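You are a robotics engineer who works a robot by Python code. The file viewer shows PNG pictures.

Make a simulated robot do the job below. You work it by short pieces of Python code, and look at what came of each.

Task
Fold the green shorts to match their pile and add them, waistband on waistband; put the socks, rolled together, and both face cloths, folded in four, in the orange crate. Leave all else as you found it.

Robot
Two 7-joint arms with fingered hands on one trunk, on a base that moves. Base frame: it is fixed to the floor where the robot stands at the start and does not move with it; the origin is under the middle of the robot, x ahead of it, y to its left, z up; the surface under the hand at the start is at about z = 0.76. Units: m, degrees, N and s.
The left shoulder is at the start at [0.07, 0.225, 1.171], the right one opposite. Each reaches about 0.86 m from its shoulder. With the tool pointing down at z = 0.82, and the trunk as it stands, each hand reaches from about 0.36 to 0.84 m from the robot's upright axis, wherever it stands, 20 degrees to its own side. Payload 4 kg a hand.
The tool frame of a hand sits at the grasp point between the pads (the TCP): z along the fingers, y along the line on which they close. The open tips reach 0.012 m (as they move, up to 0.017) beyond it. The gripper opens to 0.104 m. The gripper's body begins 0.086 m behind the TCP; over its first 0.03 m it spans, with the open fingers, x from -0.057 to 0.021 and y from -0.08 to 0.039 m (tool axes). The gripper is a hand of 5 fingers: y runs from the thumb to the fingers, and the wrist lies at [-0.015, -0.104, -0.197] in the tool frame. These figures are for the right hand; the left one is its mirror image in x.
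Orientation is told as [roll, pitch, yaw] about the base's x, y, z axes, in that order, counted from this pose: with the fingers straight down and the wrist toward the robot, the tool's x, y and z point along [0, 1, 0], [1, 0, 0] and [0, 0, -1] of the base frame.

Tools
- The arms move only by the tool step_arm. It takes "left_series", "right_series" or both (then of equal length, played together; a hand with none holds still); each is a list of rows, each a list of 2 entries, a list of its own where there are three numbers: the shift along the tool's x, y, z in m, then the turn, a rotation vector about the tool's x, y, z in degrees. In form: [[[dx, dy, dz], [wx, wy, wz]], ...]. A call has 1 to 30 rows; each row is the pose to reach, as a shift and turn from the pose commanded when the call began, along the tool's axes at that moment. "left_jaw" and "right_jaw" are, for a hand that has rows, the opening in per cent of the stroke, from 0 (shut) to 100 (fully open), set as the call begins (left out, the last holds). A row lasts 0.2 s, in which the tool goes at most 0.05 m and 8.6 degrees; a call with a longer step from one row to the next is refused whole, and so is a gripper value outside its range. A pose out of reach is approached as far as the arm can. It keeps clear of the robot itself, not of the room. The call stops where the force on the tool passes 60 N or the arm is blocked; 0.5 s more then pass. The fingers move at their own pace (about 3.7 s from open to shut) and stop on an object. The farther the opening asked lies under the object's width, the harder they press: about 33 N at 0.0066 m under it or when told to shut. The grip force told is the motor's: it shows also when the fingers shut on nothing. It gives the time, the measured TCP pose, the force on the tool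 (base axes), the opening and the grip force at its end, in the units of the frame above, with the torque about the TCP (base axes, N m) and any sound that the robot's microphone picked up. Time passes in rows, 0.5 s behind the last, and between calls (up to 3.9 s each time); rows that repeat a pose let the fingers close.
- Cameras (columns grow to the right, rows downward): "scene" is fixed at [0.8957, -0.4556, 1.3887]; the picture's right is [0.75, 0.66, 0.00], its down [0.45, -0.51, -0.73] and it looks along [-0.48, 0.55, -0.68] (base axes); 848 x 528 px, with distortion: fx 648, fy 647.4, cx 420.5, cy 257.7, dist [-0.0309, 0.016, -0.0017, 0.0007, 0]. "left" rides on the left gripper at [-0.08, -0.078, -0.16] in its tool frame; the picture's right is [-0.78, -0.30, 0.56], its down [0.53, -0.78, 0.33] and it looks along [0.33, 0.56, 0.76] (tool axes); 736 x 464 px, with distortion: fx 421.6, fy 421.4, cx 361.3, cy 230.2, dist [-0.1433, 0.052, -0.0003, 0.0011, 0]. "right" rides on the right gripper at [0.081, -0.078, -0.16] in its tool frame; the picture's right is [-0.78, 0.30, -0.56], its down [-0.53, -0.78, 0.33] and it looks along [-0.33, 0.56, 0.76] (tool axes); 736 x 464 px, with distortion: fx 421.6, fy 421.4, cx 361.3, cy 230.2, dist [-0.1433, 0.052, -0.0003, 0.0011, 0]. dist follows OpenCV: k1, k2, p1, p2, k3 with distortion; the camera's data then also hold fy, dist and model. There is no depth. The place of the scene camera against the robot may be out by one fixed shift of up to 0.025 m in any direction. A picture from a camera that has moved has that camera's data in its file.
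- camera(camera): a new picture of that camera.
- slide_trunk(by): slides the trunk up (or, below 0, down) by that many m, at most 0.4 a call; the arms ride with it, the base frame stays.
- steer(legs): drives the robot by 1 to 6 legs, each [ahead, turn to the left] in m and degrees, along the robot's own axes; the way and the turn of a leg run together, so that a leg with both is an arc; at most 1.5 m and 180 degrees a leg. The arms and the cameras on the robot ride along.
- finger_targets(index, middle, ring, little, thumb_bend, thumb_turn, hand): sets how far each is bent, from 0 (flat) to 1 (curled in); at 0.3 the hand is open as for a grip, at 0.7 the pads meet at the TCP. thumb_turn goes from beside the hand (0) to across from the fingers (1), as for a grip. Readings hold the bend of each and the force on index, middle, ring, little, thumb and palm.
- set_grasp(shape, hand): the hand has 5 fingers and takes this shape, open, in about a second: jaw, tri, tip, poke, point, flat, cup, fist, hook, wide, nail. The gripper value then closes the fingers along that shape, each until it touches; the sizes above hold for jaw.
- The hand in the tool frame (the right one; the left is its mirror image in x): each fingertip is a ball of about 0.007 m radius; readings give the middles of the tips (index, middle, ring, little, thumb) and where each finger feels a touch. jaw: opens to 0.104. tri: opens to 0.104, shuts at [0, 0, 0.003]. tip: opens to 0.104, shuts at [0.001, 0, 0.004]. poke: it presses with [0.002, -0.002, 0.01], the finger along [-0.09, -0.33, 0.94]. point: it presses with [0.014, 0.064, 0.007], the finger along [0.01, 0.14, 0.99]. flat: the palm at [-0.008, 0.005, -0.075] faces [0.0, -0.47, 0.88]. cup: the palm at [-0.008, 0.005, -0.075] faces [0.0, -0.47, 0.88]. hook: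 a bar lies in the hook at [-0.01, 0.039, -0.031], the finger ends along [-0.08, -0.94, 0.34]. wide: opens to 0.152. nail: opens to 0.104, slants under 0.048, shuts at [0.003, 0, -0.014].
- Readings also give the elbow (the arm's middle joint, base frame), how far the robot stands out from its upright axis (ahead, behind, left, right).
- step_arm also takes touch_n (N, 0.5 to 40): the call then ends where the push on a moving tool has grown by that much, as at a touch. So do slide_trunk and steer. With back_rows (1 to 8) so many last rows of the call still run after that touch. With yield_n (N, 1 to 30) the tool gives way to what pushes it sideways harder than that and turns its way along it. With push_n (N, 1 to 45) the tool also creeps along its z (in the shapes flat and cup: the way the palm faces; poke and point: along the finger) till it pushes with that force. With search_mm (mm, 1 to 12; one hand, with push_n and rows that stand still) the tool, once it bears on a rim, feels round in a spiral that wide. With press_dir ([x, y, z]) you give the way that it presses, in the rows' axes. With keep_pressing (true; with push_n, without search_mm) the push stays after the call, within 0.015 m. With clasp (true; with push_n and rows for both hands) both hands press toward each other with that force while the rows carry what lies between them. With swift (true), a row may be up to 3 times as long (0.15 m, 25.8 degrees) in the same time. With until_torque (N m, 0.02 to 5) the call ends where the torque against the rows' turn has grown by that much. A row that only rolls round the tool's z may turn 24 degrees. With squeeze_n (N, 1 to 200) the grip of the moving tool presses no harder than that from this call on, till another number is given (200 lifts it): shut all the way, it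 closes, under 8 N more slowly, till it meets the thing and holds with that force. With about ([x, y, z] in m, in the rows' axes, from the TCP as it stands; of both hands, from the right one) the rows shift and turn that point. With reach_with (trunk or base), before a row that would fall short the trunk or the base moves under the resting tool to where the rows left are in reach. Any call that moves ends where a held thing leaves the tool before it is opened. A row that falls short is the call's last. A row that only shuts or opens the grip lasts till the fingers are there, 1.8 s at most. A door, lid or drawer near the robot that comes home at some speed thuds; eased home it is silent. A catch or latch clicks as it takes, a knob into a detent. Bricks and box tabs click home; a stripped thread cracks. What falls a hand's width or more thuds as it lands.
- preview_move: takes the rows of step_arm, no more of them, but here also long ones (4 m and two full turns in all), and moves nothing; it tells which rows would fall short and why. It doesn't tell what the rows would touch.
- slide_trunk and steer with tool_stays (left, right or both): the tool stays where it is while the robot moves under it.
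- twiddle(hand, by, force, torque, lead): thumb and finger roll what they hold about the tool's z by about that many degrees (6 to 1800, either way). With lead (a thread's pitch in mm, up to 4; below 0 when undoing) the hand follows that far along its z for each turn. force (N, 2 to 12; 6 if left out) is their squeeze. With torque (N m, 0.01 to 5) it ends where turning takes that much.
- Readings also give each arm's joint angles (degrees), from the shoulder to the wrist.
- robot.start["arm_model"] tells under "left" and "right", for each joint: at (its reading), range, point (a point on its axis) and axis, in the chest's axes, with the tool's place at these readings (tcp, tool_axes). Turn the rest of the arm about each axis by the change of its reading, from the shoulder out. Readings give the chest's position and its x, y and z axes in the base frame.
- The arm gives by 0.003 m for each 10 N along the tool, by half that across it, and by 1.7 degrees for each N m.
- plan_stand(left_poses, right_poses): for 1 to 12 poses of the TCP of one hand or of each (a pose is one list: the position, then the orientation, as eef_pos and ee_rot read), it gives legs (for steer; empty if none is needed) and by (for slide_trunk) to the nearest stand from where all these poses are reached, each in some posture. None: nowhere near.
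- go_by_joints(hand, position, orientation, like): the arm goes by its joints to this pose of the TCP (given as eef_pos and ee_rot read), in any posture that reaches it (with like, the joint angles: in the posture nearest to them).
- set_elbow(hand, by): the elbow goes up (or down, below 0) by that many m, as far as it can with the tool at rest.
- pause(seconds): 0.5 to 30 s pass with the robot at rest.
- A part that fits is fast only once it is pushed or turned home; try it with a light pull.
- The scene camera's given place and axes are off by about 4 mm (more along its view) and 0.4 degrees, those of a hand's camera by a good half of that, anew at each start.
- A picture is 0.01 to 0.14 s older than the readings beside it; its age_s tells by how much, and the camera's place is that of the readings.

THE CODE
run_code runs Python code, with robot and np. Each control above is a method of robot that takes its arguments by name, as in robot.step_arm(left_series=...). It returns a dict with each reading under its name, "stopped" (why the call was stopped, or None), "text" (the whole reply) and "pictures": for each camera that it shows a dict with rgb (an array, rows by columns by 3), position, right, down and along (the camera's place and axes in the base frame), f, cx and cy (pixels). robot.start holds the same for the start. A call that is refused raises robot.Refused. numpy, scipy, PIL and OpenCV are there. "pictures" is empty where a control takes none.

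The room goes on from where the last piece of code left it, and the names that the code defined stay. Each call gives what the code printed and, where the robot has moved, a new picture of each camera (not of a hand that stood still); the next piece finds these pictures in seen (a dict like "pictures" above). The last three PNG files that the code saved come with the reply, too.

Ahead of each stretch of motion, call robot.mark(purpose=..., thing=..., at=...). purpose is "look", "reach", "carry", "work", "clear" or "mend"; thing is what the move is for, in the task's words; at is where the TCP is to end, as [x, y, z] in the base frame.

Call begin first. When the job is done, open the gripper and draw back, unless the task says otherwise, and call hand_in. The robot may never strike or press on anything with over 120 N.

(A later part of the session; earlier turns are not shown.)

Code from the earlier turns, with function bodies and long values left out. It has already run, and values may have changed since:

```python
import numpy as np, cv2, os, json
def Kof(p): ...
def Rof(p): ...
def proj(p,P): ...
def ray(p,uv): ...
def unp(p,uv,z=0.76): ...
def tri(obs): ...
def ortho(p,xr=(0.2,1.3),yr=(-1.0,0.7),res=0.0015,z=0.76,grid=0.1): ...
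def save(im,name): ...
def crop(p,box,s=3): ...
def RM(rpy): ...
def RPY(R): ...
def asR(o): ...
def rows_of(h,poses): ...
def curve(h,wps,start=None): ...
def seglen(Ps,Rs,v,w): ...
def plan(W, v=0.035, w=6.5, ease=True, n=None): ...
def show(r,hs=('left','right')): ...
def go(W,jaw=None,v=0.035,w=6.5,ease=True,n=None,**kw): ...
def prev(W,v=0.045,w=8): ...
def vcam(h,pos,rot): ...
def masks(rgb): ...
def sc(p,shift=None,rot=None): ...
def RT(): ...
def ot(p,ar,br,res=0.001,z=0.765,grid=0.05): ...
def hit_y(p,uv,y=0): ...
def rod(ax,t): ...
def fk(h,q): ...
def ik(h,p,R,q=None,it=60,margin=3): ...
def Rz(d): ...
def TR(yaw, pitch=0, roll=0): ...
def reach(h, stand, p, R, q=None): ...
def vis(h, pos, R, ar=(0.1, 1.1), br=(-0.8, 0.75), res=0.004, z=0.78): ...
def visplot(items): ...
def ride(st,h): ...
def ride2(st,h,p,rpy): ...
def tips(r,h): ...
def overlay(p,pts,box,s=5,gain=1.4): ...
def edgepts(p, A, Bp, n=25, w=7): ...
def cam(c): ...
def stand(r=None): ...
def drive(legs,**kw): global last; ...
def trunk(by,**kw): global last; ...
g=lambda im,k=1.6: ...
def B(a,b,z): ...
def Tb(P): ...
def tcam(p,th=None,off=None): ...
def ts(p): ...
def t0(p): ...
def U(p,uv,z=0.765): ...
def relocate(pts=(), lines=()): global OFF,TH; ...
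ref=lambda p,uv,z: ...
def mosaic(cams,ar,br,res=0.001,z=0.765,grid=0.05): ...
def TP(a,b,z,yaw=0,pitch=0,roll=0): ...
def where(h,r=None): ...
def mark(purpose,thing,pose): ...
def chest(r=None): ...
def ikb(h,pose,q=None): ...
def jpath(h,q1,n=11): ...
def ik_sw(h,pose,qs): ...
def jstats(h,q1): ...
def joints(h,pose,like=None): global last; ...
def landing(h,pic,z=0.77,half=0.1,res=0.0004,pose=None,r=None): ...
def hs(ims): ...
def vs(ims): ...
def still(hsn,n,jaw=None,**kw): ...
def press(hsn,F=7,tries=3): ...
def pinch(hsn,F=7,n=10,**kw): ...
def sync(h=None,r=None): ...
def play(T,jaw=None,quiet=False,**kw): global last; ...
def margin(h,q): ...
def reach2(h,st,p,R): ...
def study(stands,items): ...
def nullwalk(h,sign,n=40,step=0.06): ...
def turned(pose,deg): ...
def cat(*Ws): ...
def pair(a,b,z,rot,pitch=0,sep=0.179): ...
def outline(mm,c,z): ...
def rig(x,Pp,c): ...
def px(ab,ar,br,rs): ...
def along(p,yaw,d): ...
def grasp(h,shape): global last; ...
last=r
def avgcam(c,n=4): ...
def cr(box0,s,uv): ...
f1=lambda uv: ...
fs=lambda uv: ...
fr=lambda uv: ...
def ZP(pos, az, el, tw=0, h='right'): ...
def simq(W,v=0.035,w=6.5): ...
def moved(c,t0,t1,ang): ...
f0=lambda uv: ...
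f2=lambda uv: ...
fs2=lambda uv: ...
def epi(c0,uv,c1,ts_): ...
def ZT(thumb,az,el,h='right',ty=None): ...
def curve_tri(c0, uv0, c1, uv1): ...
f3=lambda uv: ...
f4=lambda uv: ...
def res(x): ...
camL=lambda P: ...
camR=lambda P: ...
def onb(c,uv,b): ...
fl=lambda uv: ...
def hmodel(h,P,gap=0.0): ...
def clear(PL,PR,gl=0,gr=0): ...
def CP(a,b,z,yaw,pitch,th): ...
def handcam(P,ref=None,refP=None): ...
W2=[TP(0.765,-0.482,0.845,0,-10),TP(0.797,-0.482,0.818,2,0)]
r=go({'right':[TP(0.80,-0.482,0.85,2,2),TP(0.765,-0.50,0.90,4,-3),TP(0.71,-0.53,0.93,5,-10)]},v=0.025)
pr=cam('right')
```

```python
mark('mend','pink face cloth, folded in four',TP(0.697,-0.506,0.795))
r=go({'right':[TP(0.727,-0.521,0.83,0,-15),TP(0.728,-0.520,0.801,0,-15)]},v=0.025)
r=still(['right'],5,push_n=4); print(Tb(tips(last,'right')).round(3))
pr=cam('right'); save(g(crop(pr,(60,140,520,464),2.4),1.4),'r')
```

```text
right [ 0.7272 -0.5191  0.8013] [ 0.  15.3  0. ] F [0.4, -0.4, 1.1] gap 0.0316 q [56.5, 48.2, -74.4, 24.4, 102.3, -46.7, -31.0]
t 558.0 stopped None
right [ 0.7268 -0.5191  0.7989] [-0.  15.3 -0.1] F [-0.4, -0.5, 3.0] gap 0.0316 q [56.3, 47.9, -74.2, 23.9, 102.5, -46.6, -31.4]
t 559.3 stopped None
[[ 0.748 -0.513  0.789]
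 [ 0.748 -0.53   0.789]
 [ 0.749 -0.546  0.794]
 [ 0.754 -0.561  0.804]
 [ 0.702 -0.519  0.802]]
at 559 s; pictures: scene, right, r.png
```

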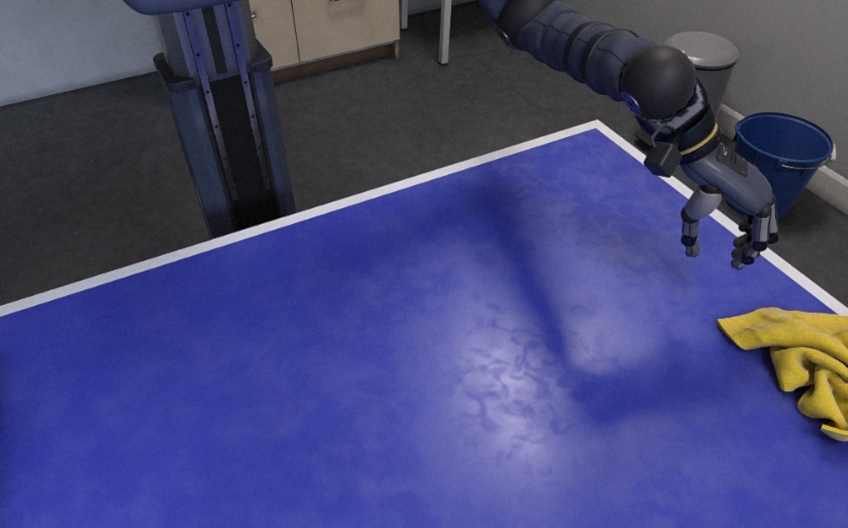

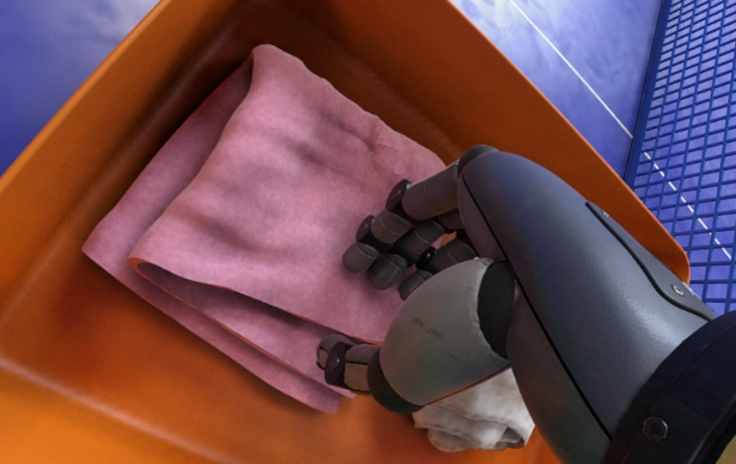

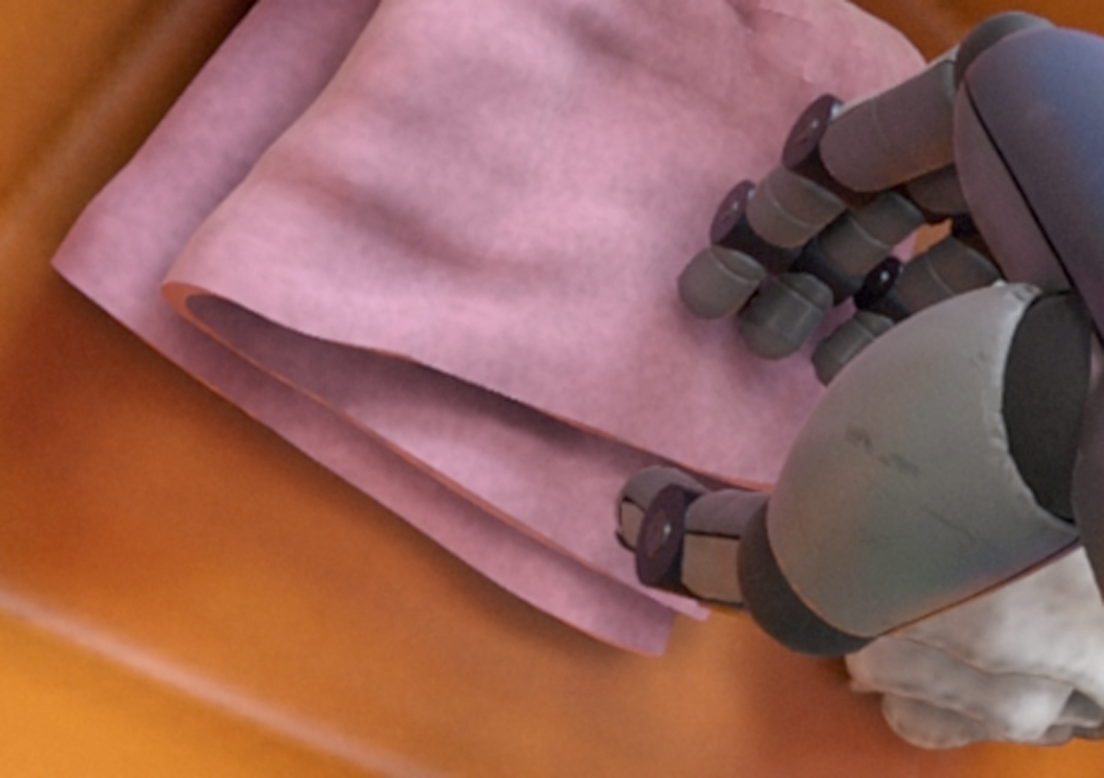

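```python
r=go({'right':[TP(0.699,-0.506,0.7975,0,-15)]},v=0.007,ease=False)
r=go({'right':[TP(0.699,-0.506,0.83,0,-14),TP(0.70,-0.52,0.90,3,-10)]},v=0.025)
pr=cam('right'); RC3=tcam(pr); save(ot(pr,(0.62,0.88),(-0.70,-0.37),0.0004,0.78),'o')
```

```text
right [ 0.6992 -0.5065  0.7979] [ 0.3 15.   0. ] F [0.8, -2.4, 0.3] gap 0.0313 q [52.4, 58.1, -76.7, 44.2, 98.4, -41.7, -18.5]
t 560.9 stopped None
right [ 0.6999 -0.5197  0.9003] [-0.4 10.   3.2] F [-0.5, 0.0, 0.2] gap 0.0313 q [57.4, 71.0, -73.4, 61.5, 94.4, -46.1, -14.8]
t 562.7 stopped None
at 563 s; pictures: scene, right, o.png
```

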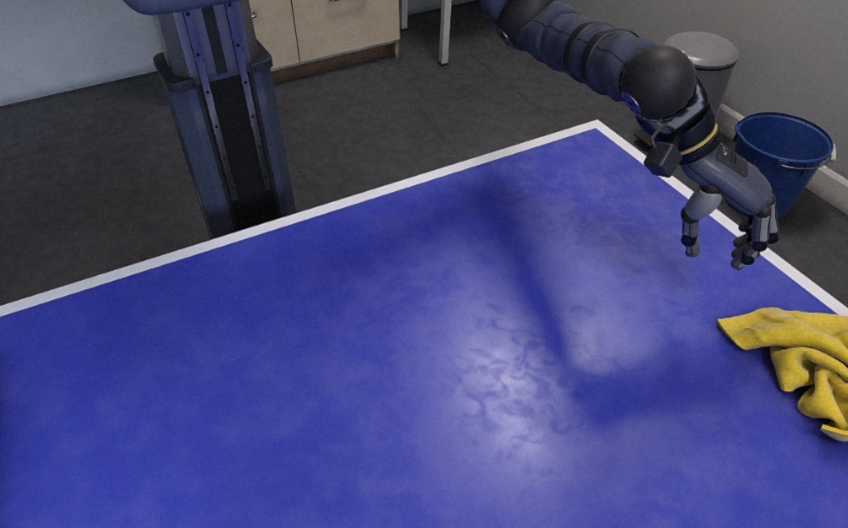

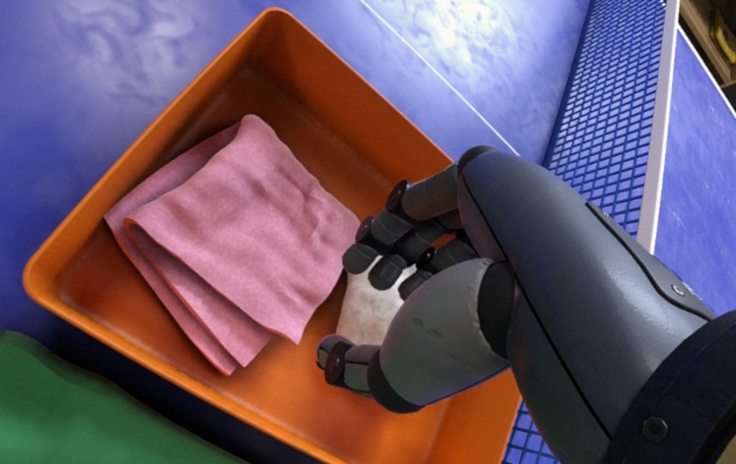

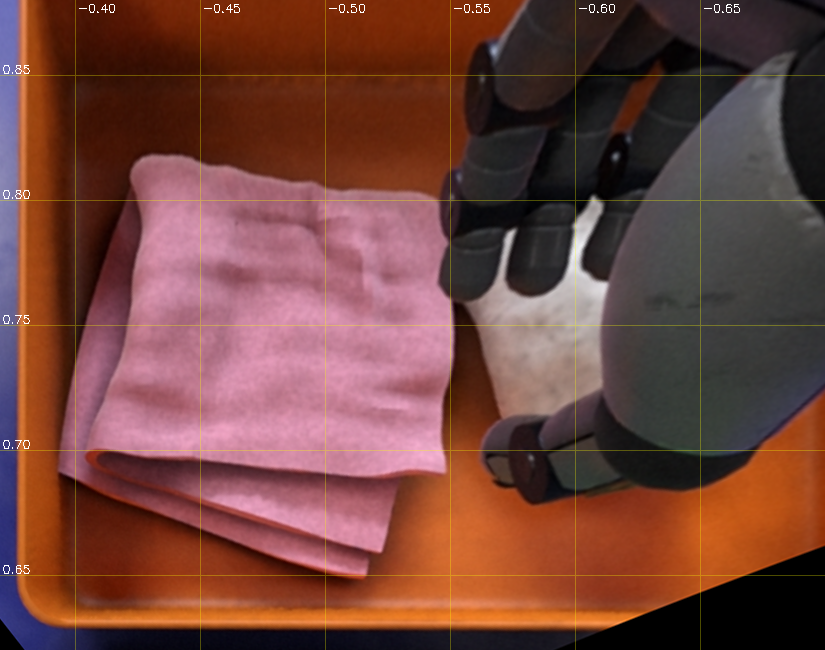

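```python
def rimclear(P,gap):
    d=[]
    for n,p,r_ in hmodel('right',P,gap):
        t=Tb(p)
        for ax,v in ((0,0.635),(0,0.863),(1,-0.395)):
            d.append((round(float(np.hypot(t[ax]-v,max(0,t[2]-0.837))-r_),3),n,v))
    return min(d)
P1=TP(0.702,-0.513,0.795,-3,-4)
print(rimclear(P1,0.031),rimclear(TP(0.682,-0.495,0.808,0,-22),0.02),ik_sw('right',P1,last['right_joint angles']))
mark('mend','pink face cloth, folded in four',TP(0.682,-0.495,0.808))
r=go({'right':[TP(0.704,-0.513,0.83,-3,-6),P1]},v=0.022)
r=still(['right'],6,push_n=5); print(Tb(tips(last,'right')).round(3))
pr=cam('right'); save(g(crop(pr,(160,180,520,464),3),1.4),'r')
```

```text
(0.021, 'th1', 0.635) (0.019, 'th1', 0.635) (array([ 45.7429,  63.7447, -74.7581,  53.6336,  98.4685, -26.2731, -13.6156]), np.float64(2.5033081185306234e-16))
right [ 0.7019 -0.5128  0.7945] [ 0.4  4.  -3. ] F [-1.1, -0.2, 3.7] gap 0.0313 q [45.9, 63.6, -75.3, 53.1, 100.2, -26.2, -14.9]
t 564.5 stopped None
right [ 0.7015 -0.5125  0.7925] [ 0.4  4.  -3. ] F [-0.2, -1.3, 2.1] gap 0.0313 q [45.7, 63.4, -75.2, 52.9, 100.3, -26.0, -15.1]
t 565.9 stopped None
[[ 0.724 -0.507  0.786]
 [ 0.723 -0.525  0.786]
 [ 0.723 -0.54   0.792]
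 [ 0.725 -0.556  0.802]
 [ 0.677 -0.511  0.791]]
at 566 s; pictures: scene, right, r.png
```

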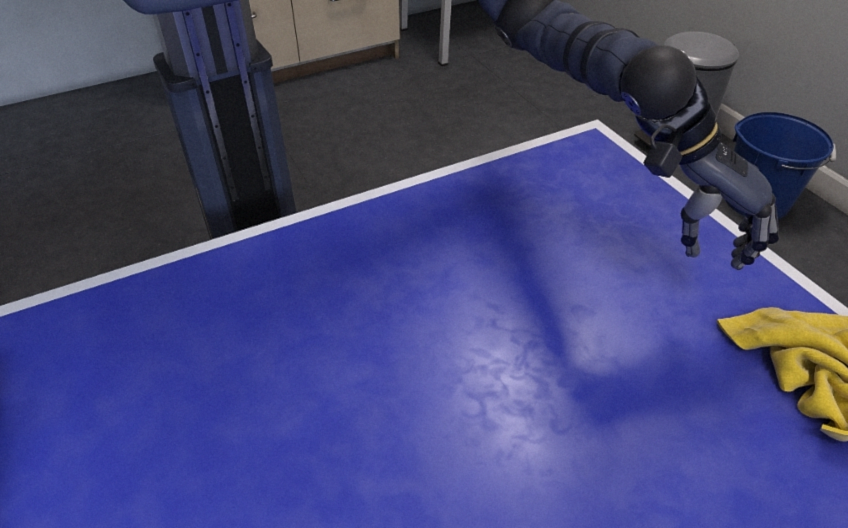

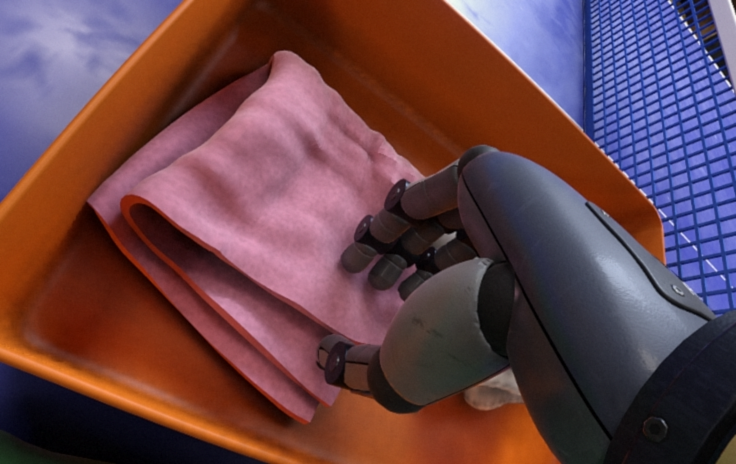

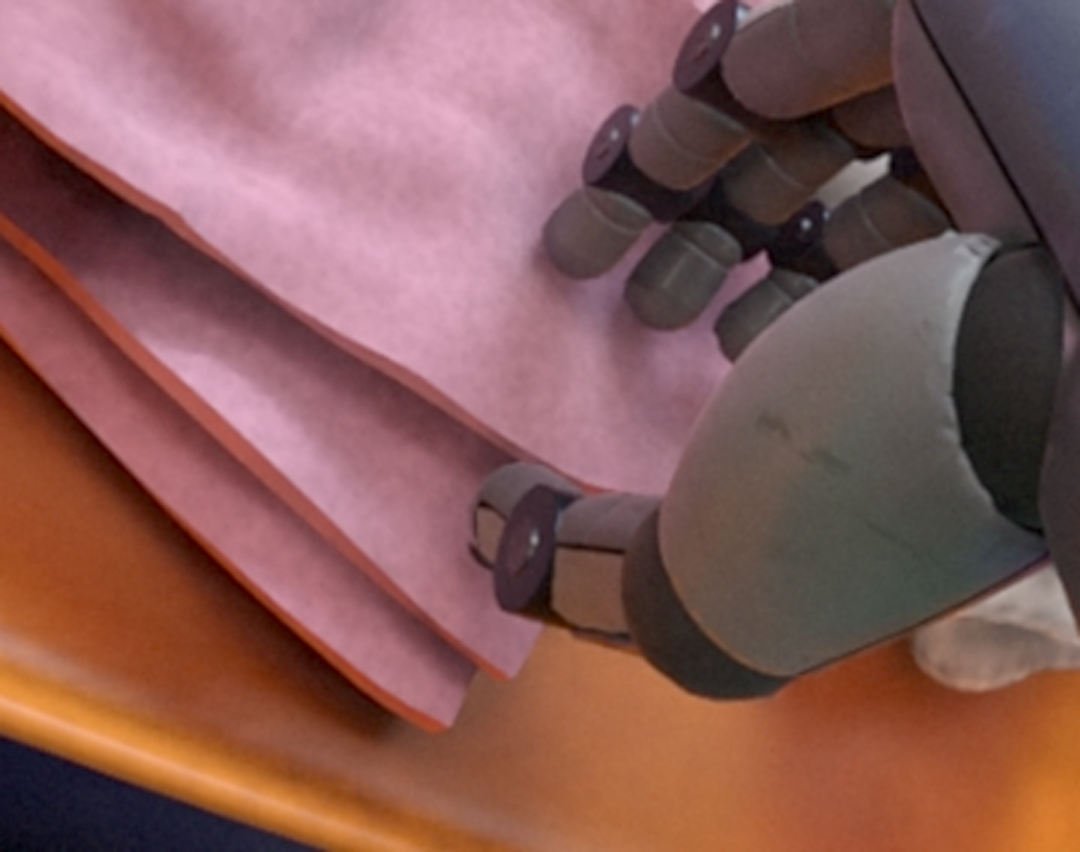

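```python
r=go({'right':[TP(0.703,-0.5125,0.7875,-3,2)]},n=2,ease=False)
T={'right':[TP(0.703+0.010*min(1,(i+1)/5),-0.5125,0.7875,-3,2) for i in range(7)]}
r=play(T,jaw={'right':0},push_n=5); print(last['right_fingertips'])
r=go({'right':[TP(0.712,-0.512,0.812,-3,-8)]},v=0.012)
pr=cam('right'); save(g(crop(pr,(60,140,520,464),2.4),1.4),'r')
```

```text
right [ 0.7026 -0.5124  0.7876] [-0.3 -1.9 -3.1] F [1.5, -0.8, 3.4] gap 0.0313 q [41.4, 64.8, -73.6, 56.0, 101.7, -17.3, -16.3]
t 566.8 stopped None
right [ 0.7141 -0.5131  0.7873] [ 0.2 -2.4 -3.2] F [-0.3, -2.9, 5.1] gap 0.0 q [41.3, 62.5, -71.0, 52.2, 104.4, -18.9, -21.0]
t 568.7 stopped None
[[0.006, 0.0041, 0.005], [-0.0106, 0.0044, 0.004], [-0.027, -0.0006, 0.0003], [-0.0417, 0.0023, -0.0119], [0.0, -0.0121, 0.0046]]
right [ 0.7116 -0.5112  0.8121] [-0.3  8.3 -3.1] F [-0.9, -1.5, 0.3] gap 0.0 q [50.9, 61.9, -76.0, 50.8, 95.5, -34.2, -11.6]
t 570.2 stopped None
at 570 s; pictures: scene, right, r.png
```

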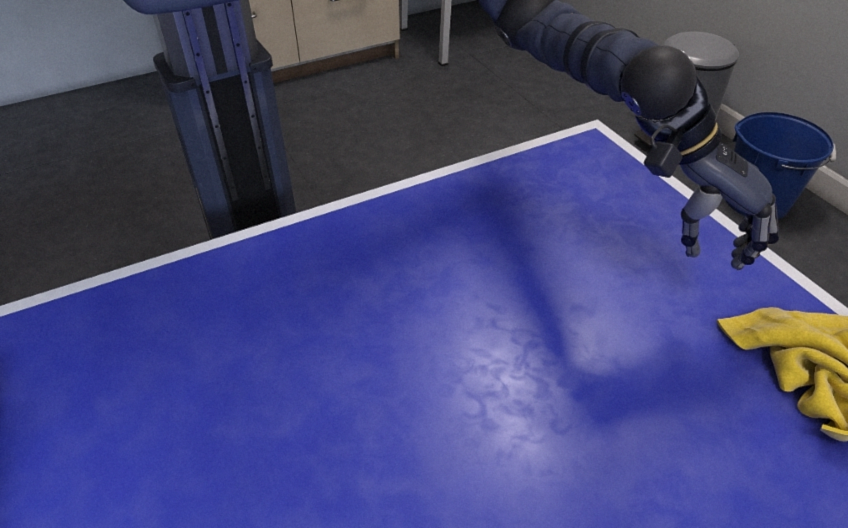

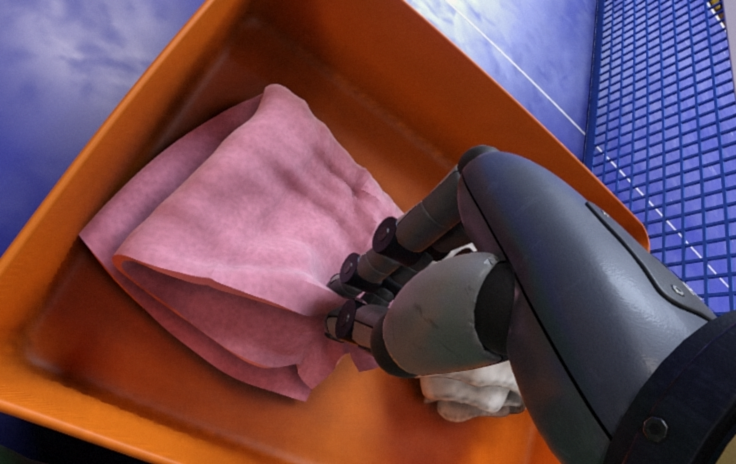

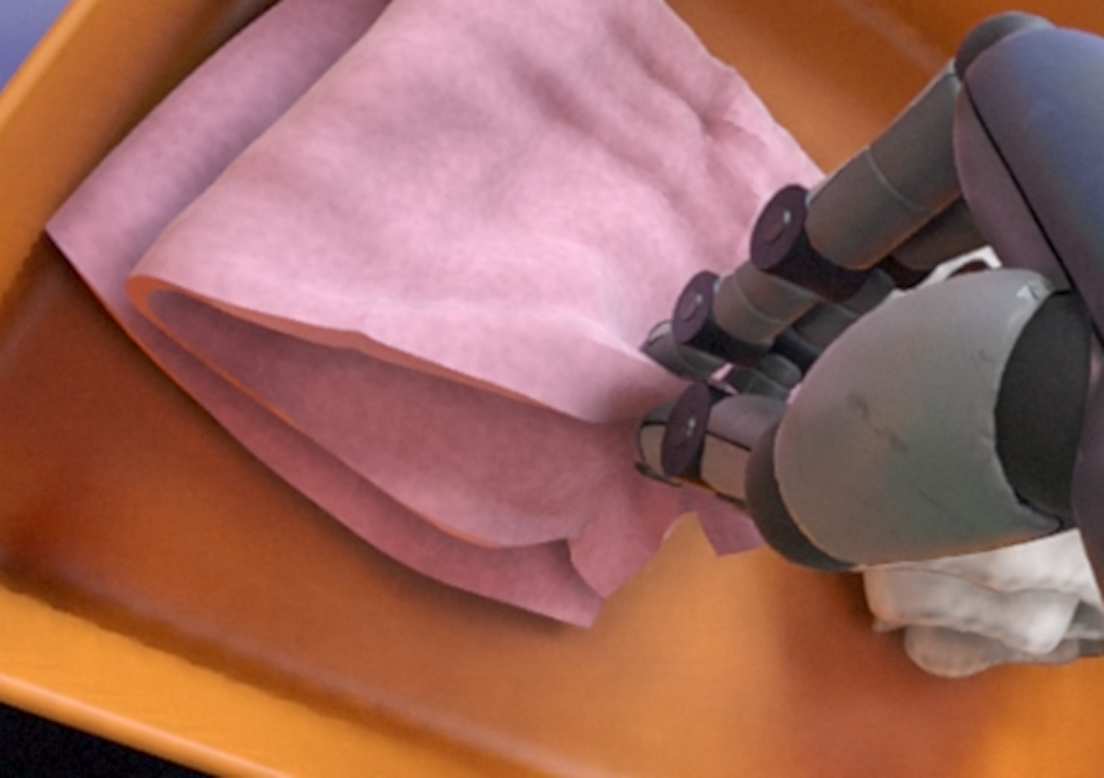

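```python
RC4=tcam(pr)
fc=lambda uv: cr((60,140),2.4,uv)
for nm,u in [('l2',(592,626)),('l3',(603,596)),('right one',(720,552)),('left low',(48,232)),('left up',(130,287))]:
    print(nm,[unp(RC4,fc(u),z)[0].round(3).tolist() for z in (0.772,0.785,0.80)])
save(g(crop(pr,(250,280,430,420),6),1.7),'r')
```

```text
l2 [[0.668, -0.524, 0.772], [0.667, -0.518, 0.785], [0.667, -0.511, 0.8]]
l3 [[0.674, -0.524, 0.772], [0.673, -0.518, 0.785], [0.673, -0.511, 0.8]]
right one [[0.693, -0.548, 0.772], [0.691, -0.54, 0.785], [0.689, -0.531, 0.8]]
left low [[0.692, -0.393, 0.772], [0.69, -0.395, 0.785], [0.688, -0.397, 0.8]]
left up [[0.69, -0.41, 0.772], [0.688, -0.411, 0.785], [0.686, -0.412, 0.8]]
at 570 s; pictures: r.png
```

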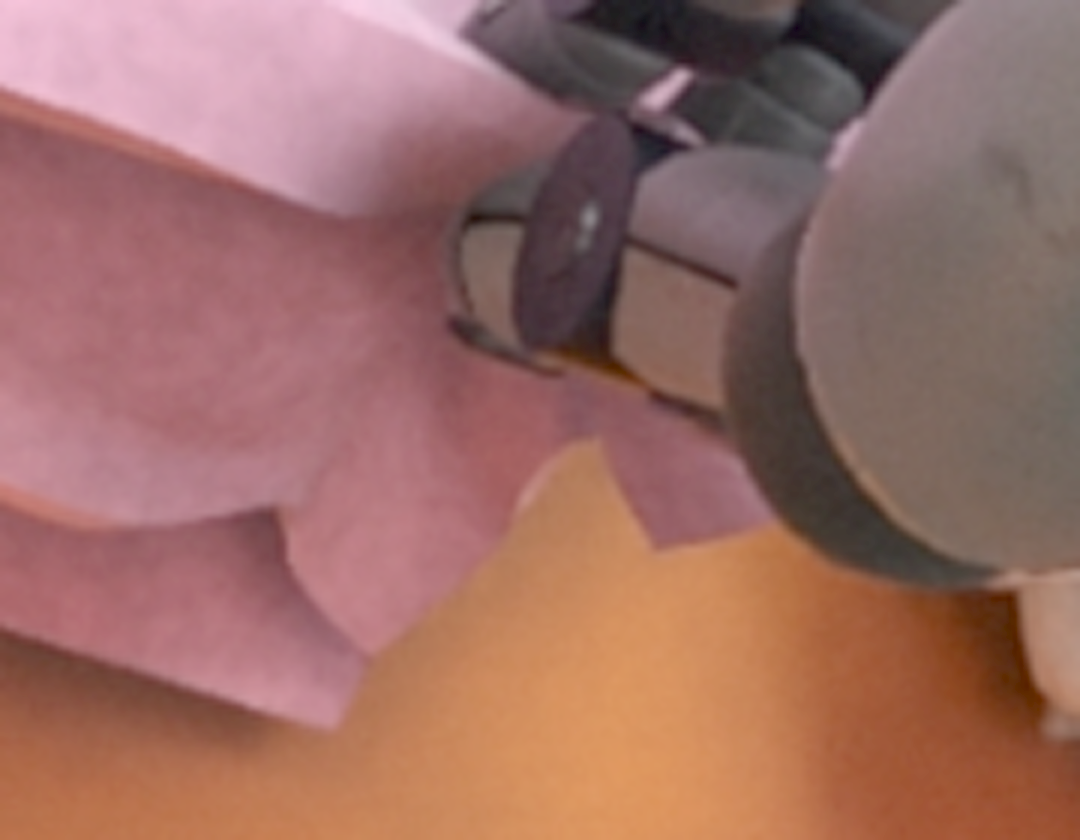

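```python
r=go({'right':[TP(0.706,-0.503,0.803,-3,-8)]},n=3,ease=False)
r=still(['right'],4,jaw={'right':28})
r=go({'right':[TP(0.706,-0.505,0.84,-2,-10),TP(0.70,-0.53,0.905,3,-10)]},v=0.025)
pr=cam('right'); RC3=tcam(pr); save(ot(pr,(0.62,0.88),(-0.70,-0.37),0.0004,0.78),'o')
```

```text
right [ 0.7059 -0.5031  0.803 ] [ 0.3  8.  -3.1] F [2.0, -1.5, 1.4] gap 0.0 q [49.4, 62.5, -76.3, 52.9, 95.1, -32.2, -9.9]
t 571.4 stopped None
right [ 0.7058 -0.5032  0.8032] [ 0.3  8.  -3.1] F [2.0, -1.5, 1.6] gap 0.0281 q [49.4, 62.5, -76.3, 52.9, 95.1, -32.3, -9.9]
t 572.9 stopped None
right [ 0.7    -0.5298  0.9055] [-0.2  9.9  2.9] F [0.5, -0.4, 0.7] gap 0.0281 q [57.0, 70.8, -71.7, 59.4, 95.5, -47.1, -17.1]
t 574.8 stopped None
at 575 s; pictures: scene, right, o.png
```

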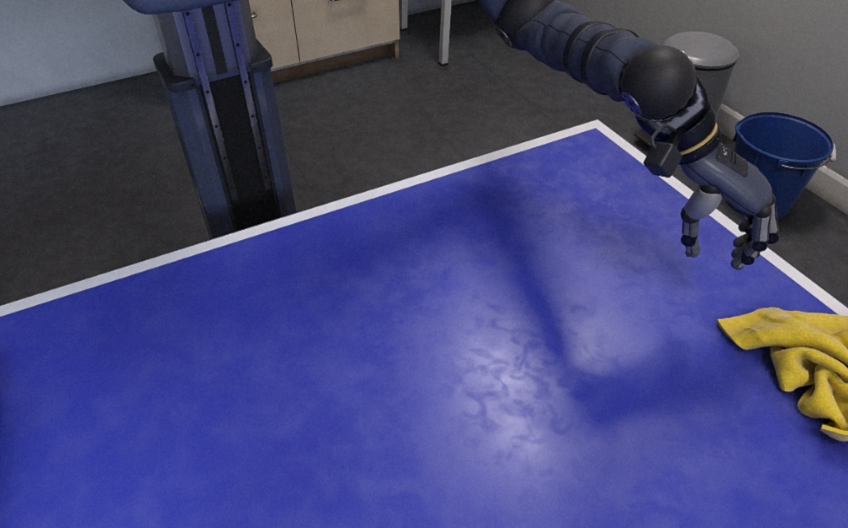

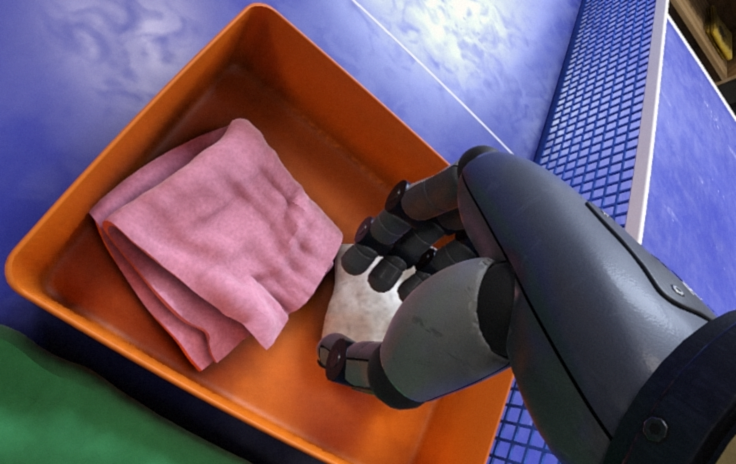

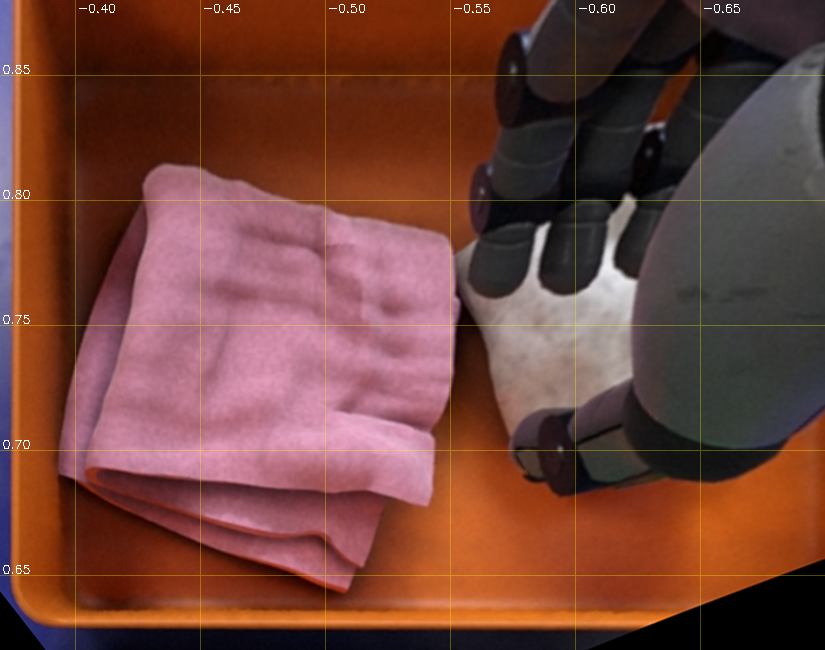

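```python
P1=TP(0.693,-0.517,0.7915,-3,-1)
print(rimclear(P1,0.028))
mark('mend','pink face cloth, folded in four',TP(0.712,-0.51,0.79))
r=go({'right':[TP(0.697,-0.518,0.83,-3,-6),P1]},v=0.022)
print(Tb(tips(last,'right')).round(3))
pr=cam('right'); save(g(crop(pr,(160,180,520,464),3),1.4),'r')
```

```text
(0.011, 'th0', 0.635)
right [ 0.6933 -0.5167  0.7915] [ 0.1  1.1 -2.8] F [-0.3, -2.9, 1.0] gap 0.0281 q [42.5, 65.9, -73.9, 56.3, 101.7, -21.3, -16.2]
t 576.8 stopped None
[[ 0.717 -0.512  0.787]
 [ 0.715 -0.529  0.787]
 [ 0.714 -0.545  0.791]
 [ 0.715 -0.561  0.803]
 [ 0.671 -0.516  0.788]]
at 577 s; pictures: scene, right, r.png
```

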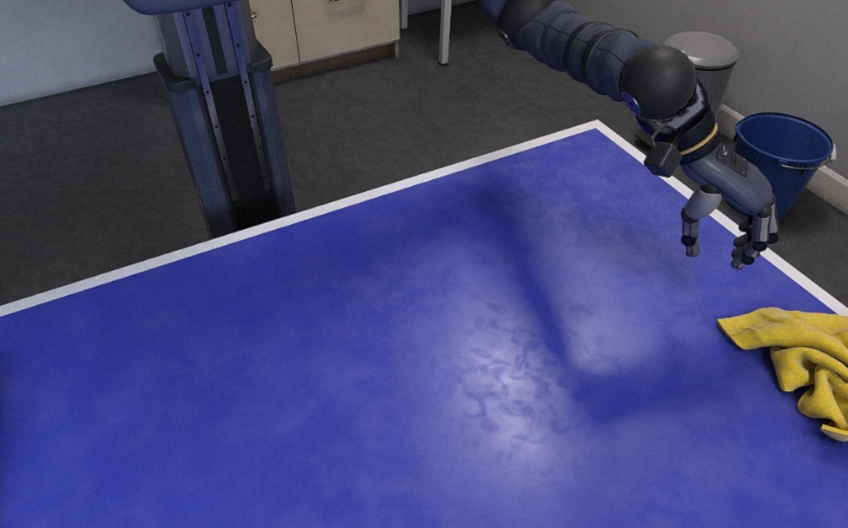

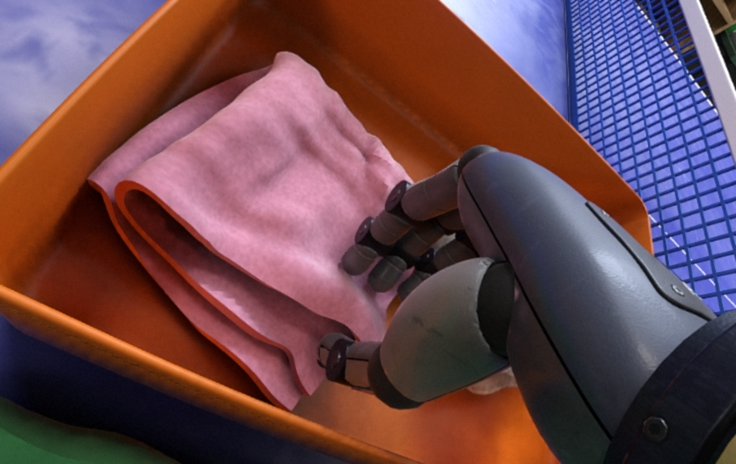

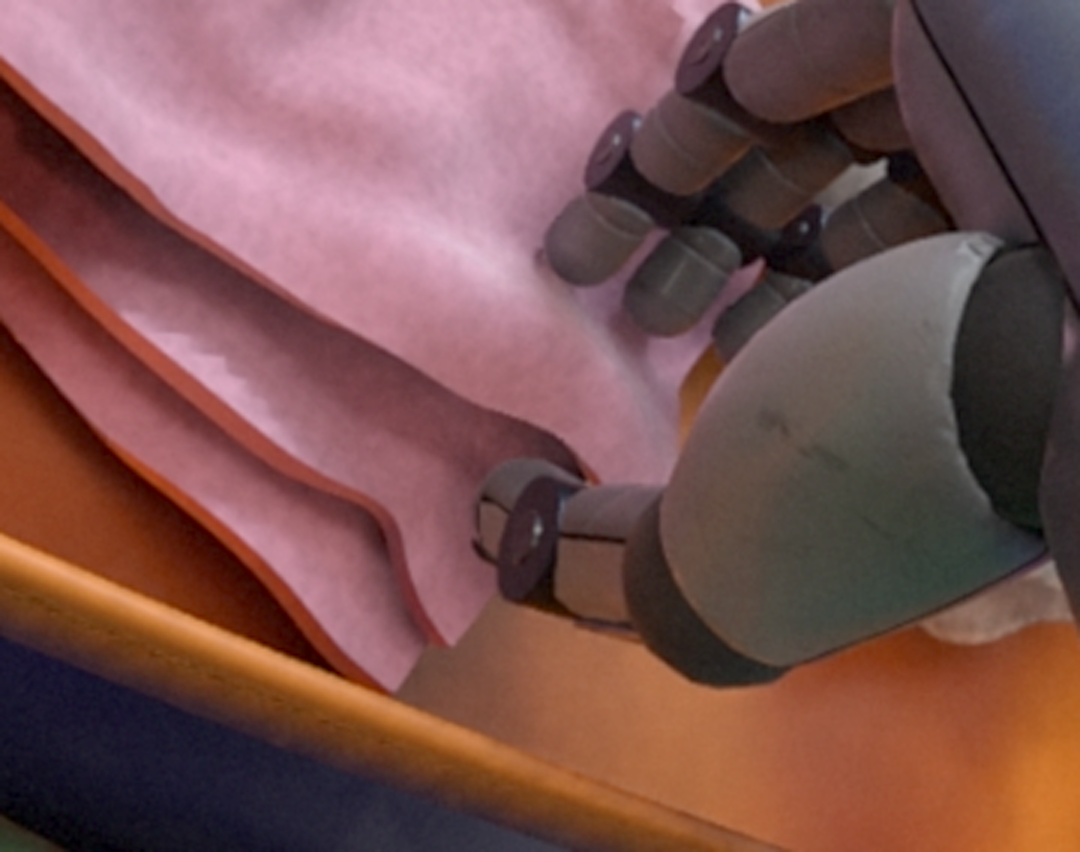

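```python
T={'right':[TP(0.693+0.006*min(1,(i+1)/5),-0.517,0.7915+0.004*min(1,(i+1)/5),-3,-1) for i in range(7)]}
r=play(T,jaw={'right':0}); print(last['right_fingertips'])
Pp=TP(0.678,-0.497,0.812,-3,-20); print(rimclear(Pp,0.0))
r=go({'right':[TP(0.697,-0.514,0.815,-3,-8),Pp]},v=0.01,w=5)
pr=cam('right'); RC4=tcam(pr); save(ot(pr,(0.62,0.88),(-0.70,-0.37),0.0004,0.78),'o')
```

```text
right [ 0.6987 -0.5169  0.7953] [ 0.1  1.1 -2.8] F [0.5, 1.1, 1.3] gap 0.0 q [43.3, 65.4, -73.6, 55.5, 101.3, -22.3, -16.3]
t 578.6 stopped None
[[0.0067, 0.0076, 0.0045], [-0.0137, 0.0042, 0.0043], [-0.026, -0.0014, 0.0003], [-0.0429, 0.0026, -0.0125], [0.0003, -0.0059, 0.0036]]
(0.02, 'th1', 0.635)
right [ 0.6787 -0.4974  0.8122] [-0.3 20.  -3.6] F [2.5, -0.6, 1.6] gap 0.0 q [54.1, 61.8, -78.6, 52.6, 90.9, -46.7, -5.5]
t 580.7 stopped None
at 581 s; pictures: scene, right, o.png
```

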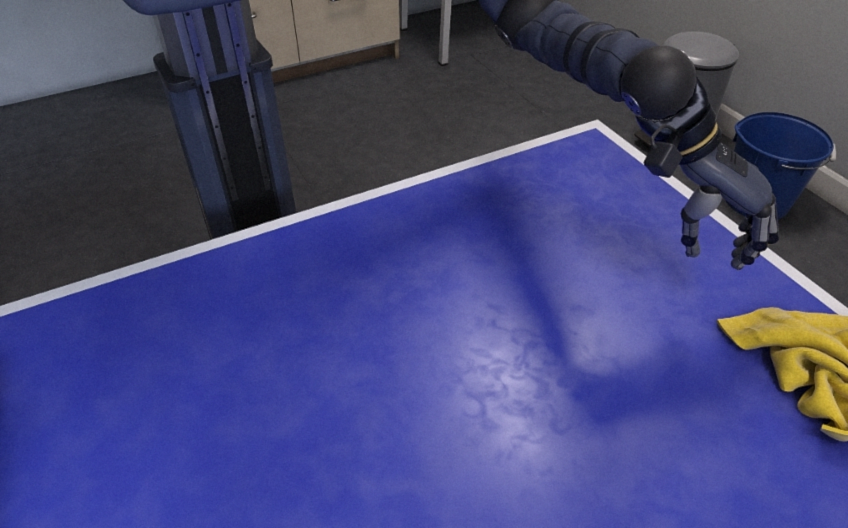

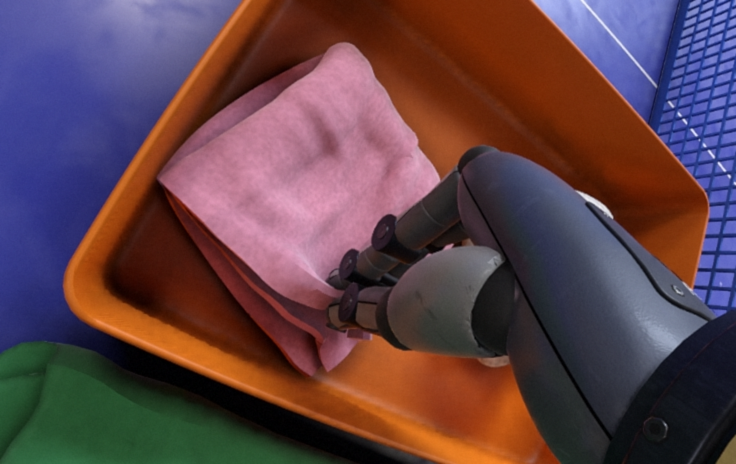

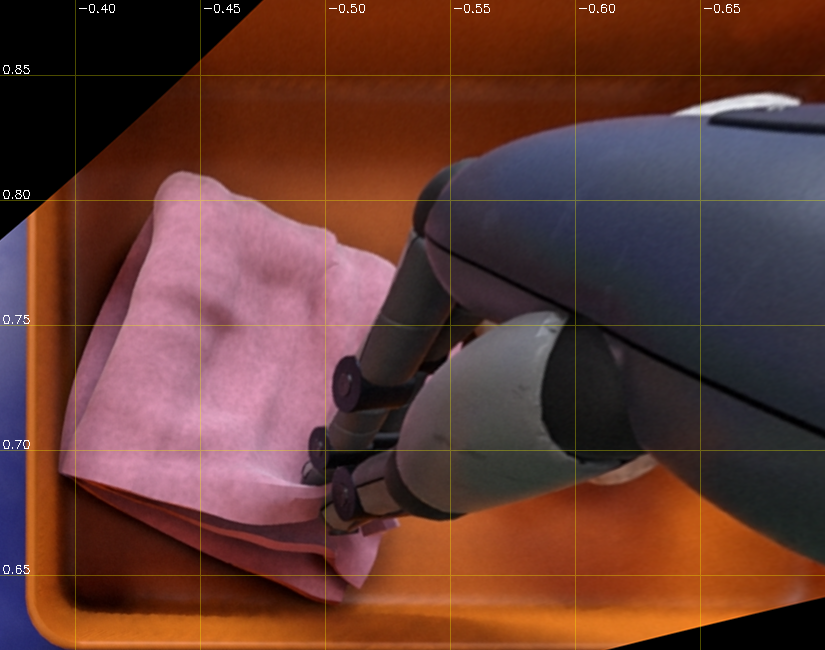

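```python
Pp=TP(0.677,-0.497,0.790,-3,-17); print(rimclear(Pp,0.0))
r=go({'right':[Pp]},v=0.01)
r=go({'right':[TP(0.716,-0.519,0.789,8,-12)]},v=0.008)
pr=cam('right'); RC4=tcam(pr); save(ot(pr,(0.62,0.88),(-0.70,-0.37),0.0004,0.78),'o')
```

```text
(0.015, 'th1', 0.635)
right [ 0.6769 -0.4966  0.7913] [ 0.1 16.9 -2.6] F [2.1, -2.9, 2.7] gap 0.0 q [51.9, 61.7, -80.5, 52.3, 94.5, -40.0, -8.1]
t 581.9 stopped None
right [ 0.7151 -0.5183  0.7892] [ 0.3 11.9  7.7] F [0.1, 0.7, 4.8] gap 0.0 q [51.6, 51.0, -69.8, 28.4, 107.3, -44.4, -42.5]
t 583.8 stopped None
at 584 s; pictures: scene, right, o.png
```

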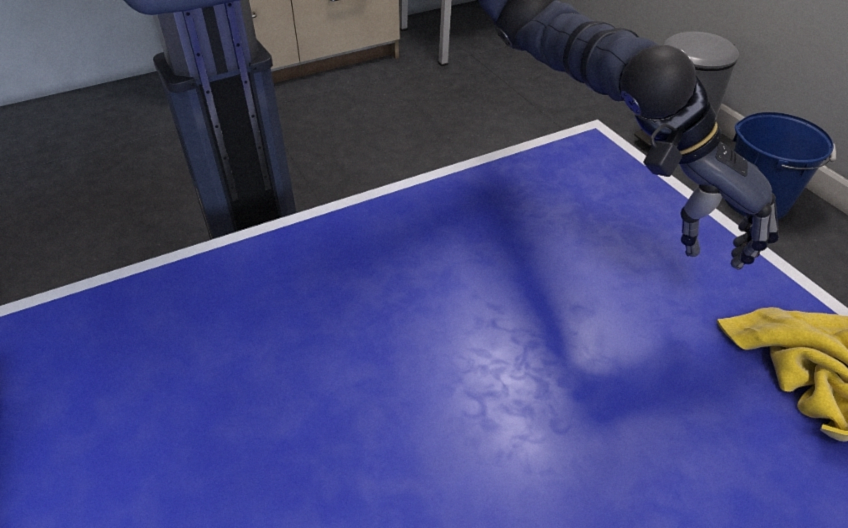

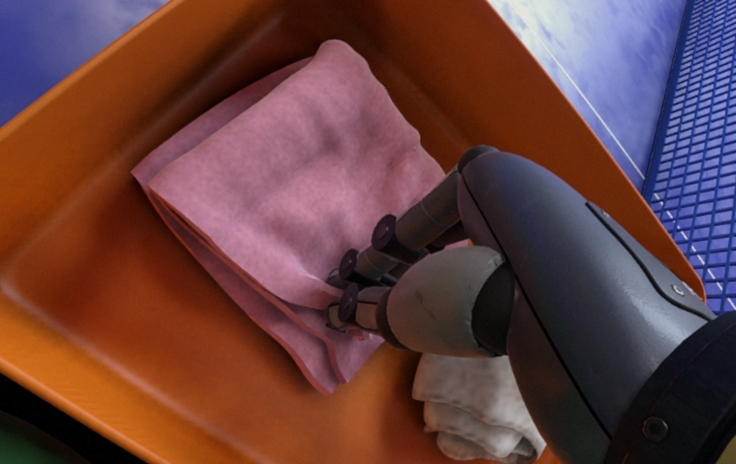

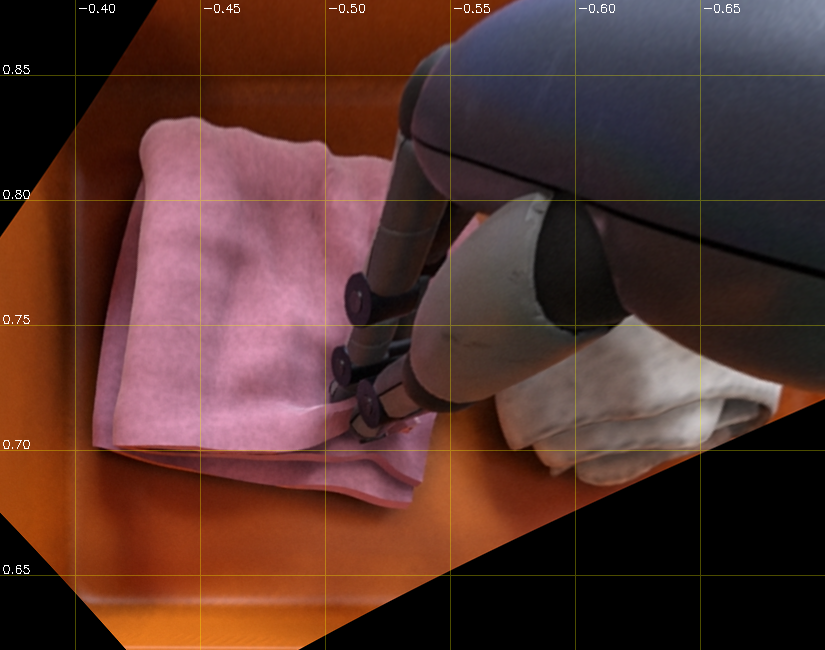

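```python
mark('clear','pink face cloth, folded in four',TP(0.70,-0.52,0.905))
T={'right':[TP(0.715-0.0025*(i+1),-0.5185,0.7893+0.002*(i+1),8,-12) for i in range(4)]}
r=play(T,jaw={'right':26})
r=go({'right':[TP(0.703,-0.518,0.835,6,-11),TP(0.70,-0.525,0.905,3,-8)]},v=0.025)
pr=cam('right'); RC3=tcam(pr); save(ot(pr,(0.62,0.88),(-0.70,-0.37),0.0004,0.78),'o')
```

```text
right [ 0.7057 -0.5195  0.7978] [-0.1 12.1  8.1] F [1.4, -0.8, 2.9] gap 0.0308 q [50.6, 55.9, -71.1, 37.1, 105.2, -43.2, -37.5]
t 585.3 stopped None
right [ 0.6993 -0.5242  0.9054] [-0.3  7.9  3.1] F [-1.8, -1.8, 0.3] gap 0.0289 q [58.2, 72.7, -75.3, 62.8, 96.8, -43.3, -15.7]
t 587.1 stopped None
at 587 s; pictures: scene, right, o.png
```

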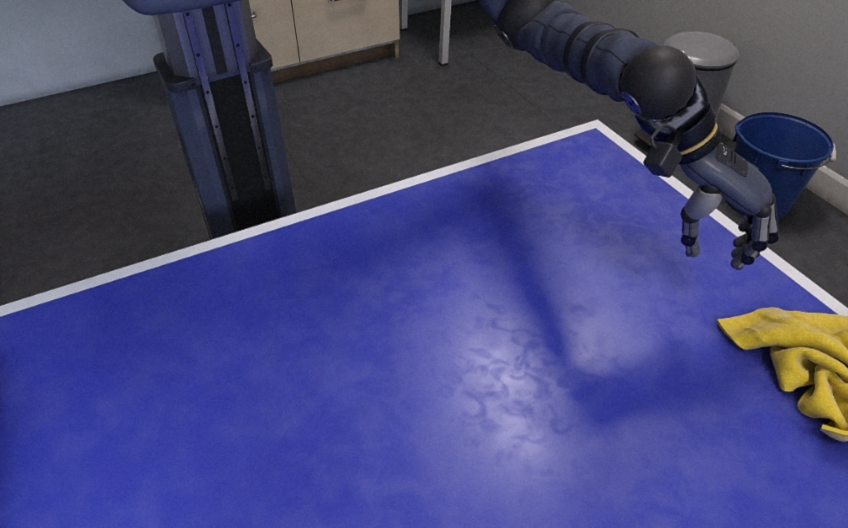

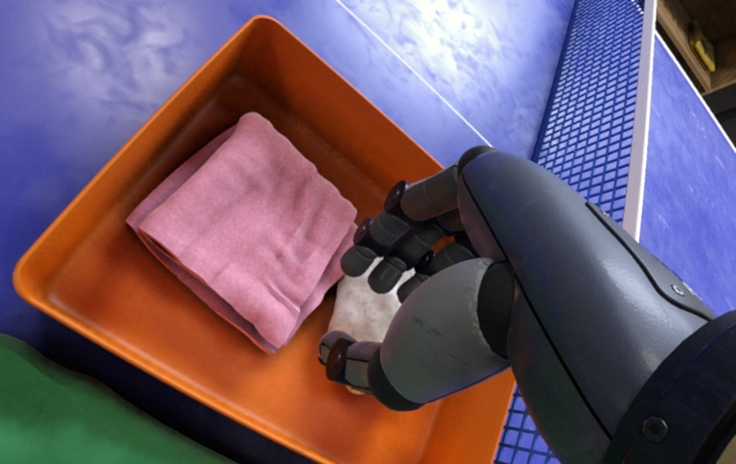

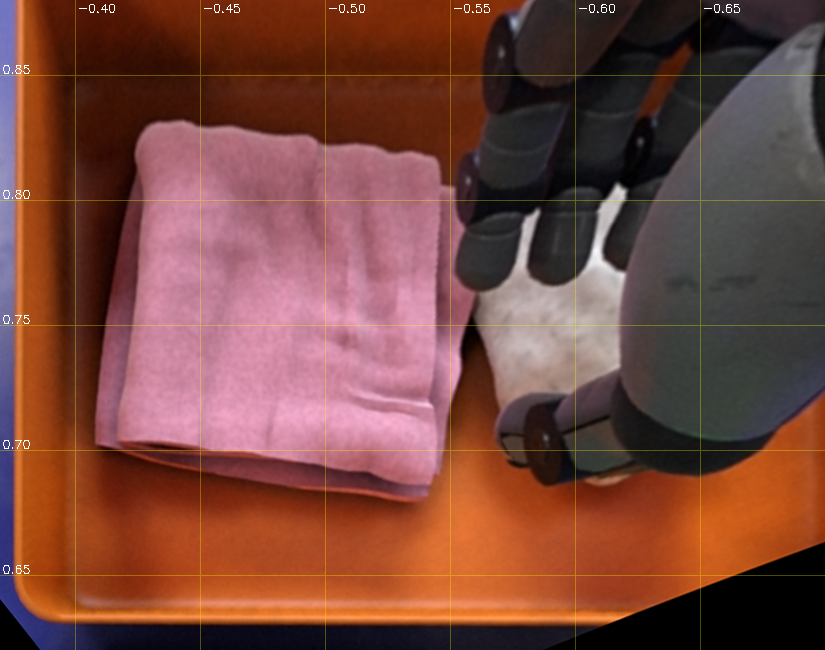

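```python
pl=cam('left'); ps=cam('scene'); L_=tcam(pl); S_=ts(ps)
A_,e=tri([(L_,(456,295)),(S_,(718.5,319.5))]); print(A_,e)
print(tri([(L_,(482,233)),(S_,(744,349))]))
save(ot(pl,(0.66,0.96),(0.40,0.70),0.0004,0.77),'o')
WL=[TP(0.705,0.472,0.82,36,3),TP(0.716,0.479,0.777,34,4)]
WR=[TP(0.68,-0.33,0.93,10,-3),TP(0.60,-0.12,0.89,20,3)]
simq({'left':WL,'right':WR},0.04,7)
q=last['left_joint angles']
for P in WL+[TP(0.69,0.43,0.80,34,8),TP(0.62,0.27,0.80,30,8),TP(0.56,0.11,0.79,25,8)]:
    q,e=ik_sw('left',P,q); print(q.round(0),round(e,4))
print(clear(TP(0.56,0.11,0.79,25,8),WR[-1],0.03,0.03))
```

```text
[0.7052 0.4662 0.772 ] [0.0029, 0.0029]
(array([0.7509, 0.4638, 0.7659]), [0.003, 0.003])
left 0 [0.677 0.461 0.857] [ 14.  31. -12.  96.   2. -77.  53.] 0.0
left 3 [0.696 0.468 0.836] [ 16.  31. -14.  89.   4. -71.  50.] 0.0
left 6 [0.708 0.473 0.813] [ 18.  30. -15.  83.   5. -64.  48.] 0.0
left 9 [0.714 0.477 0.792] [ 18.  29. -16.  77.   4. -59.  47.] 0.0
left 12 [0.716 0.479 0.777] [ 19.  29. -16.  74.   3. -56.  47.] 0.0
right 0 [ 0.7   -0.511  0.909] [ 59.  74. -76.  66.  95. -43. -13.] 0.0
right 3 [ 0.696 -0.406  0.926] [ 61.  76. -78.  88.  77. -41.  11.] 0.0
right 6 [ 0.669 -0.298  0.929] [ 59.  76. -79. 107.  57. -43.  34.] 0.0
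right 9 [ 0.63  -0.193  0.913] [ 54.  69. -80. 120.  36. -48.  54.] 0.0
right 12 [ 0.6  -0.12  0.89] [ 49.  61. -82. 124.  22. -55.  63.] 0.0
[ 17.  31. -15.  84.   5. -66.  48.] 0.0
[ 19.  29. -16.  74.   3. -56.  47.] 0.0
[ 11.  28. -17.  89.  -5. -63.  54.] 0.0
[  2.  17. -28. 105. -23. -75.  60.] 0.0
[ -2.   2. -44. 102. -40. -81.  66.] 0.0
((np.float64(0.072), 'cam', 'cam'), (np.float64(0.776), 'th'), (np.float64(0.878), 'th'))
at 587 s; pictures: o.png
```

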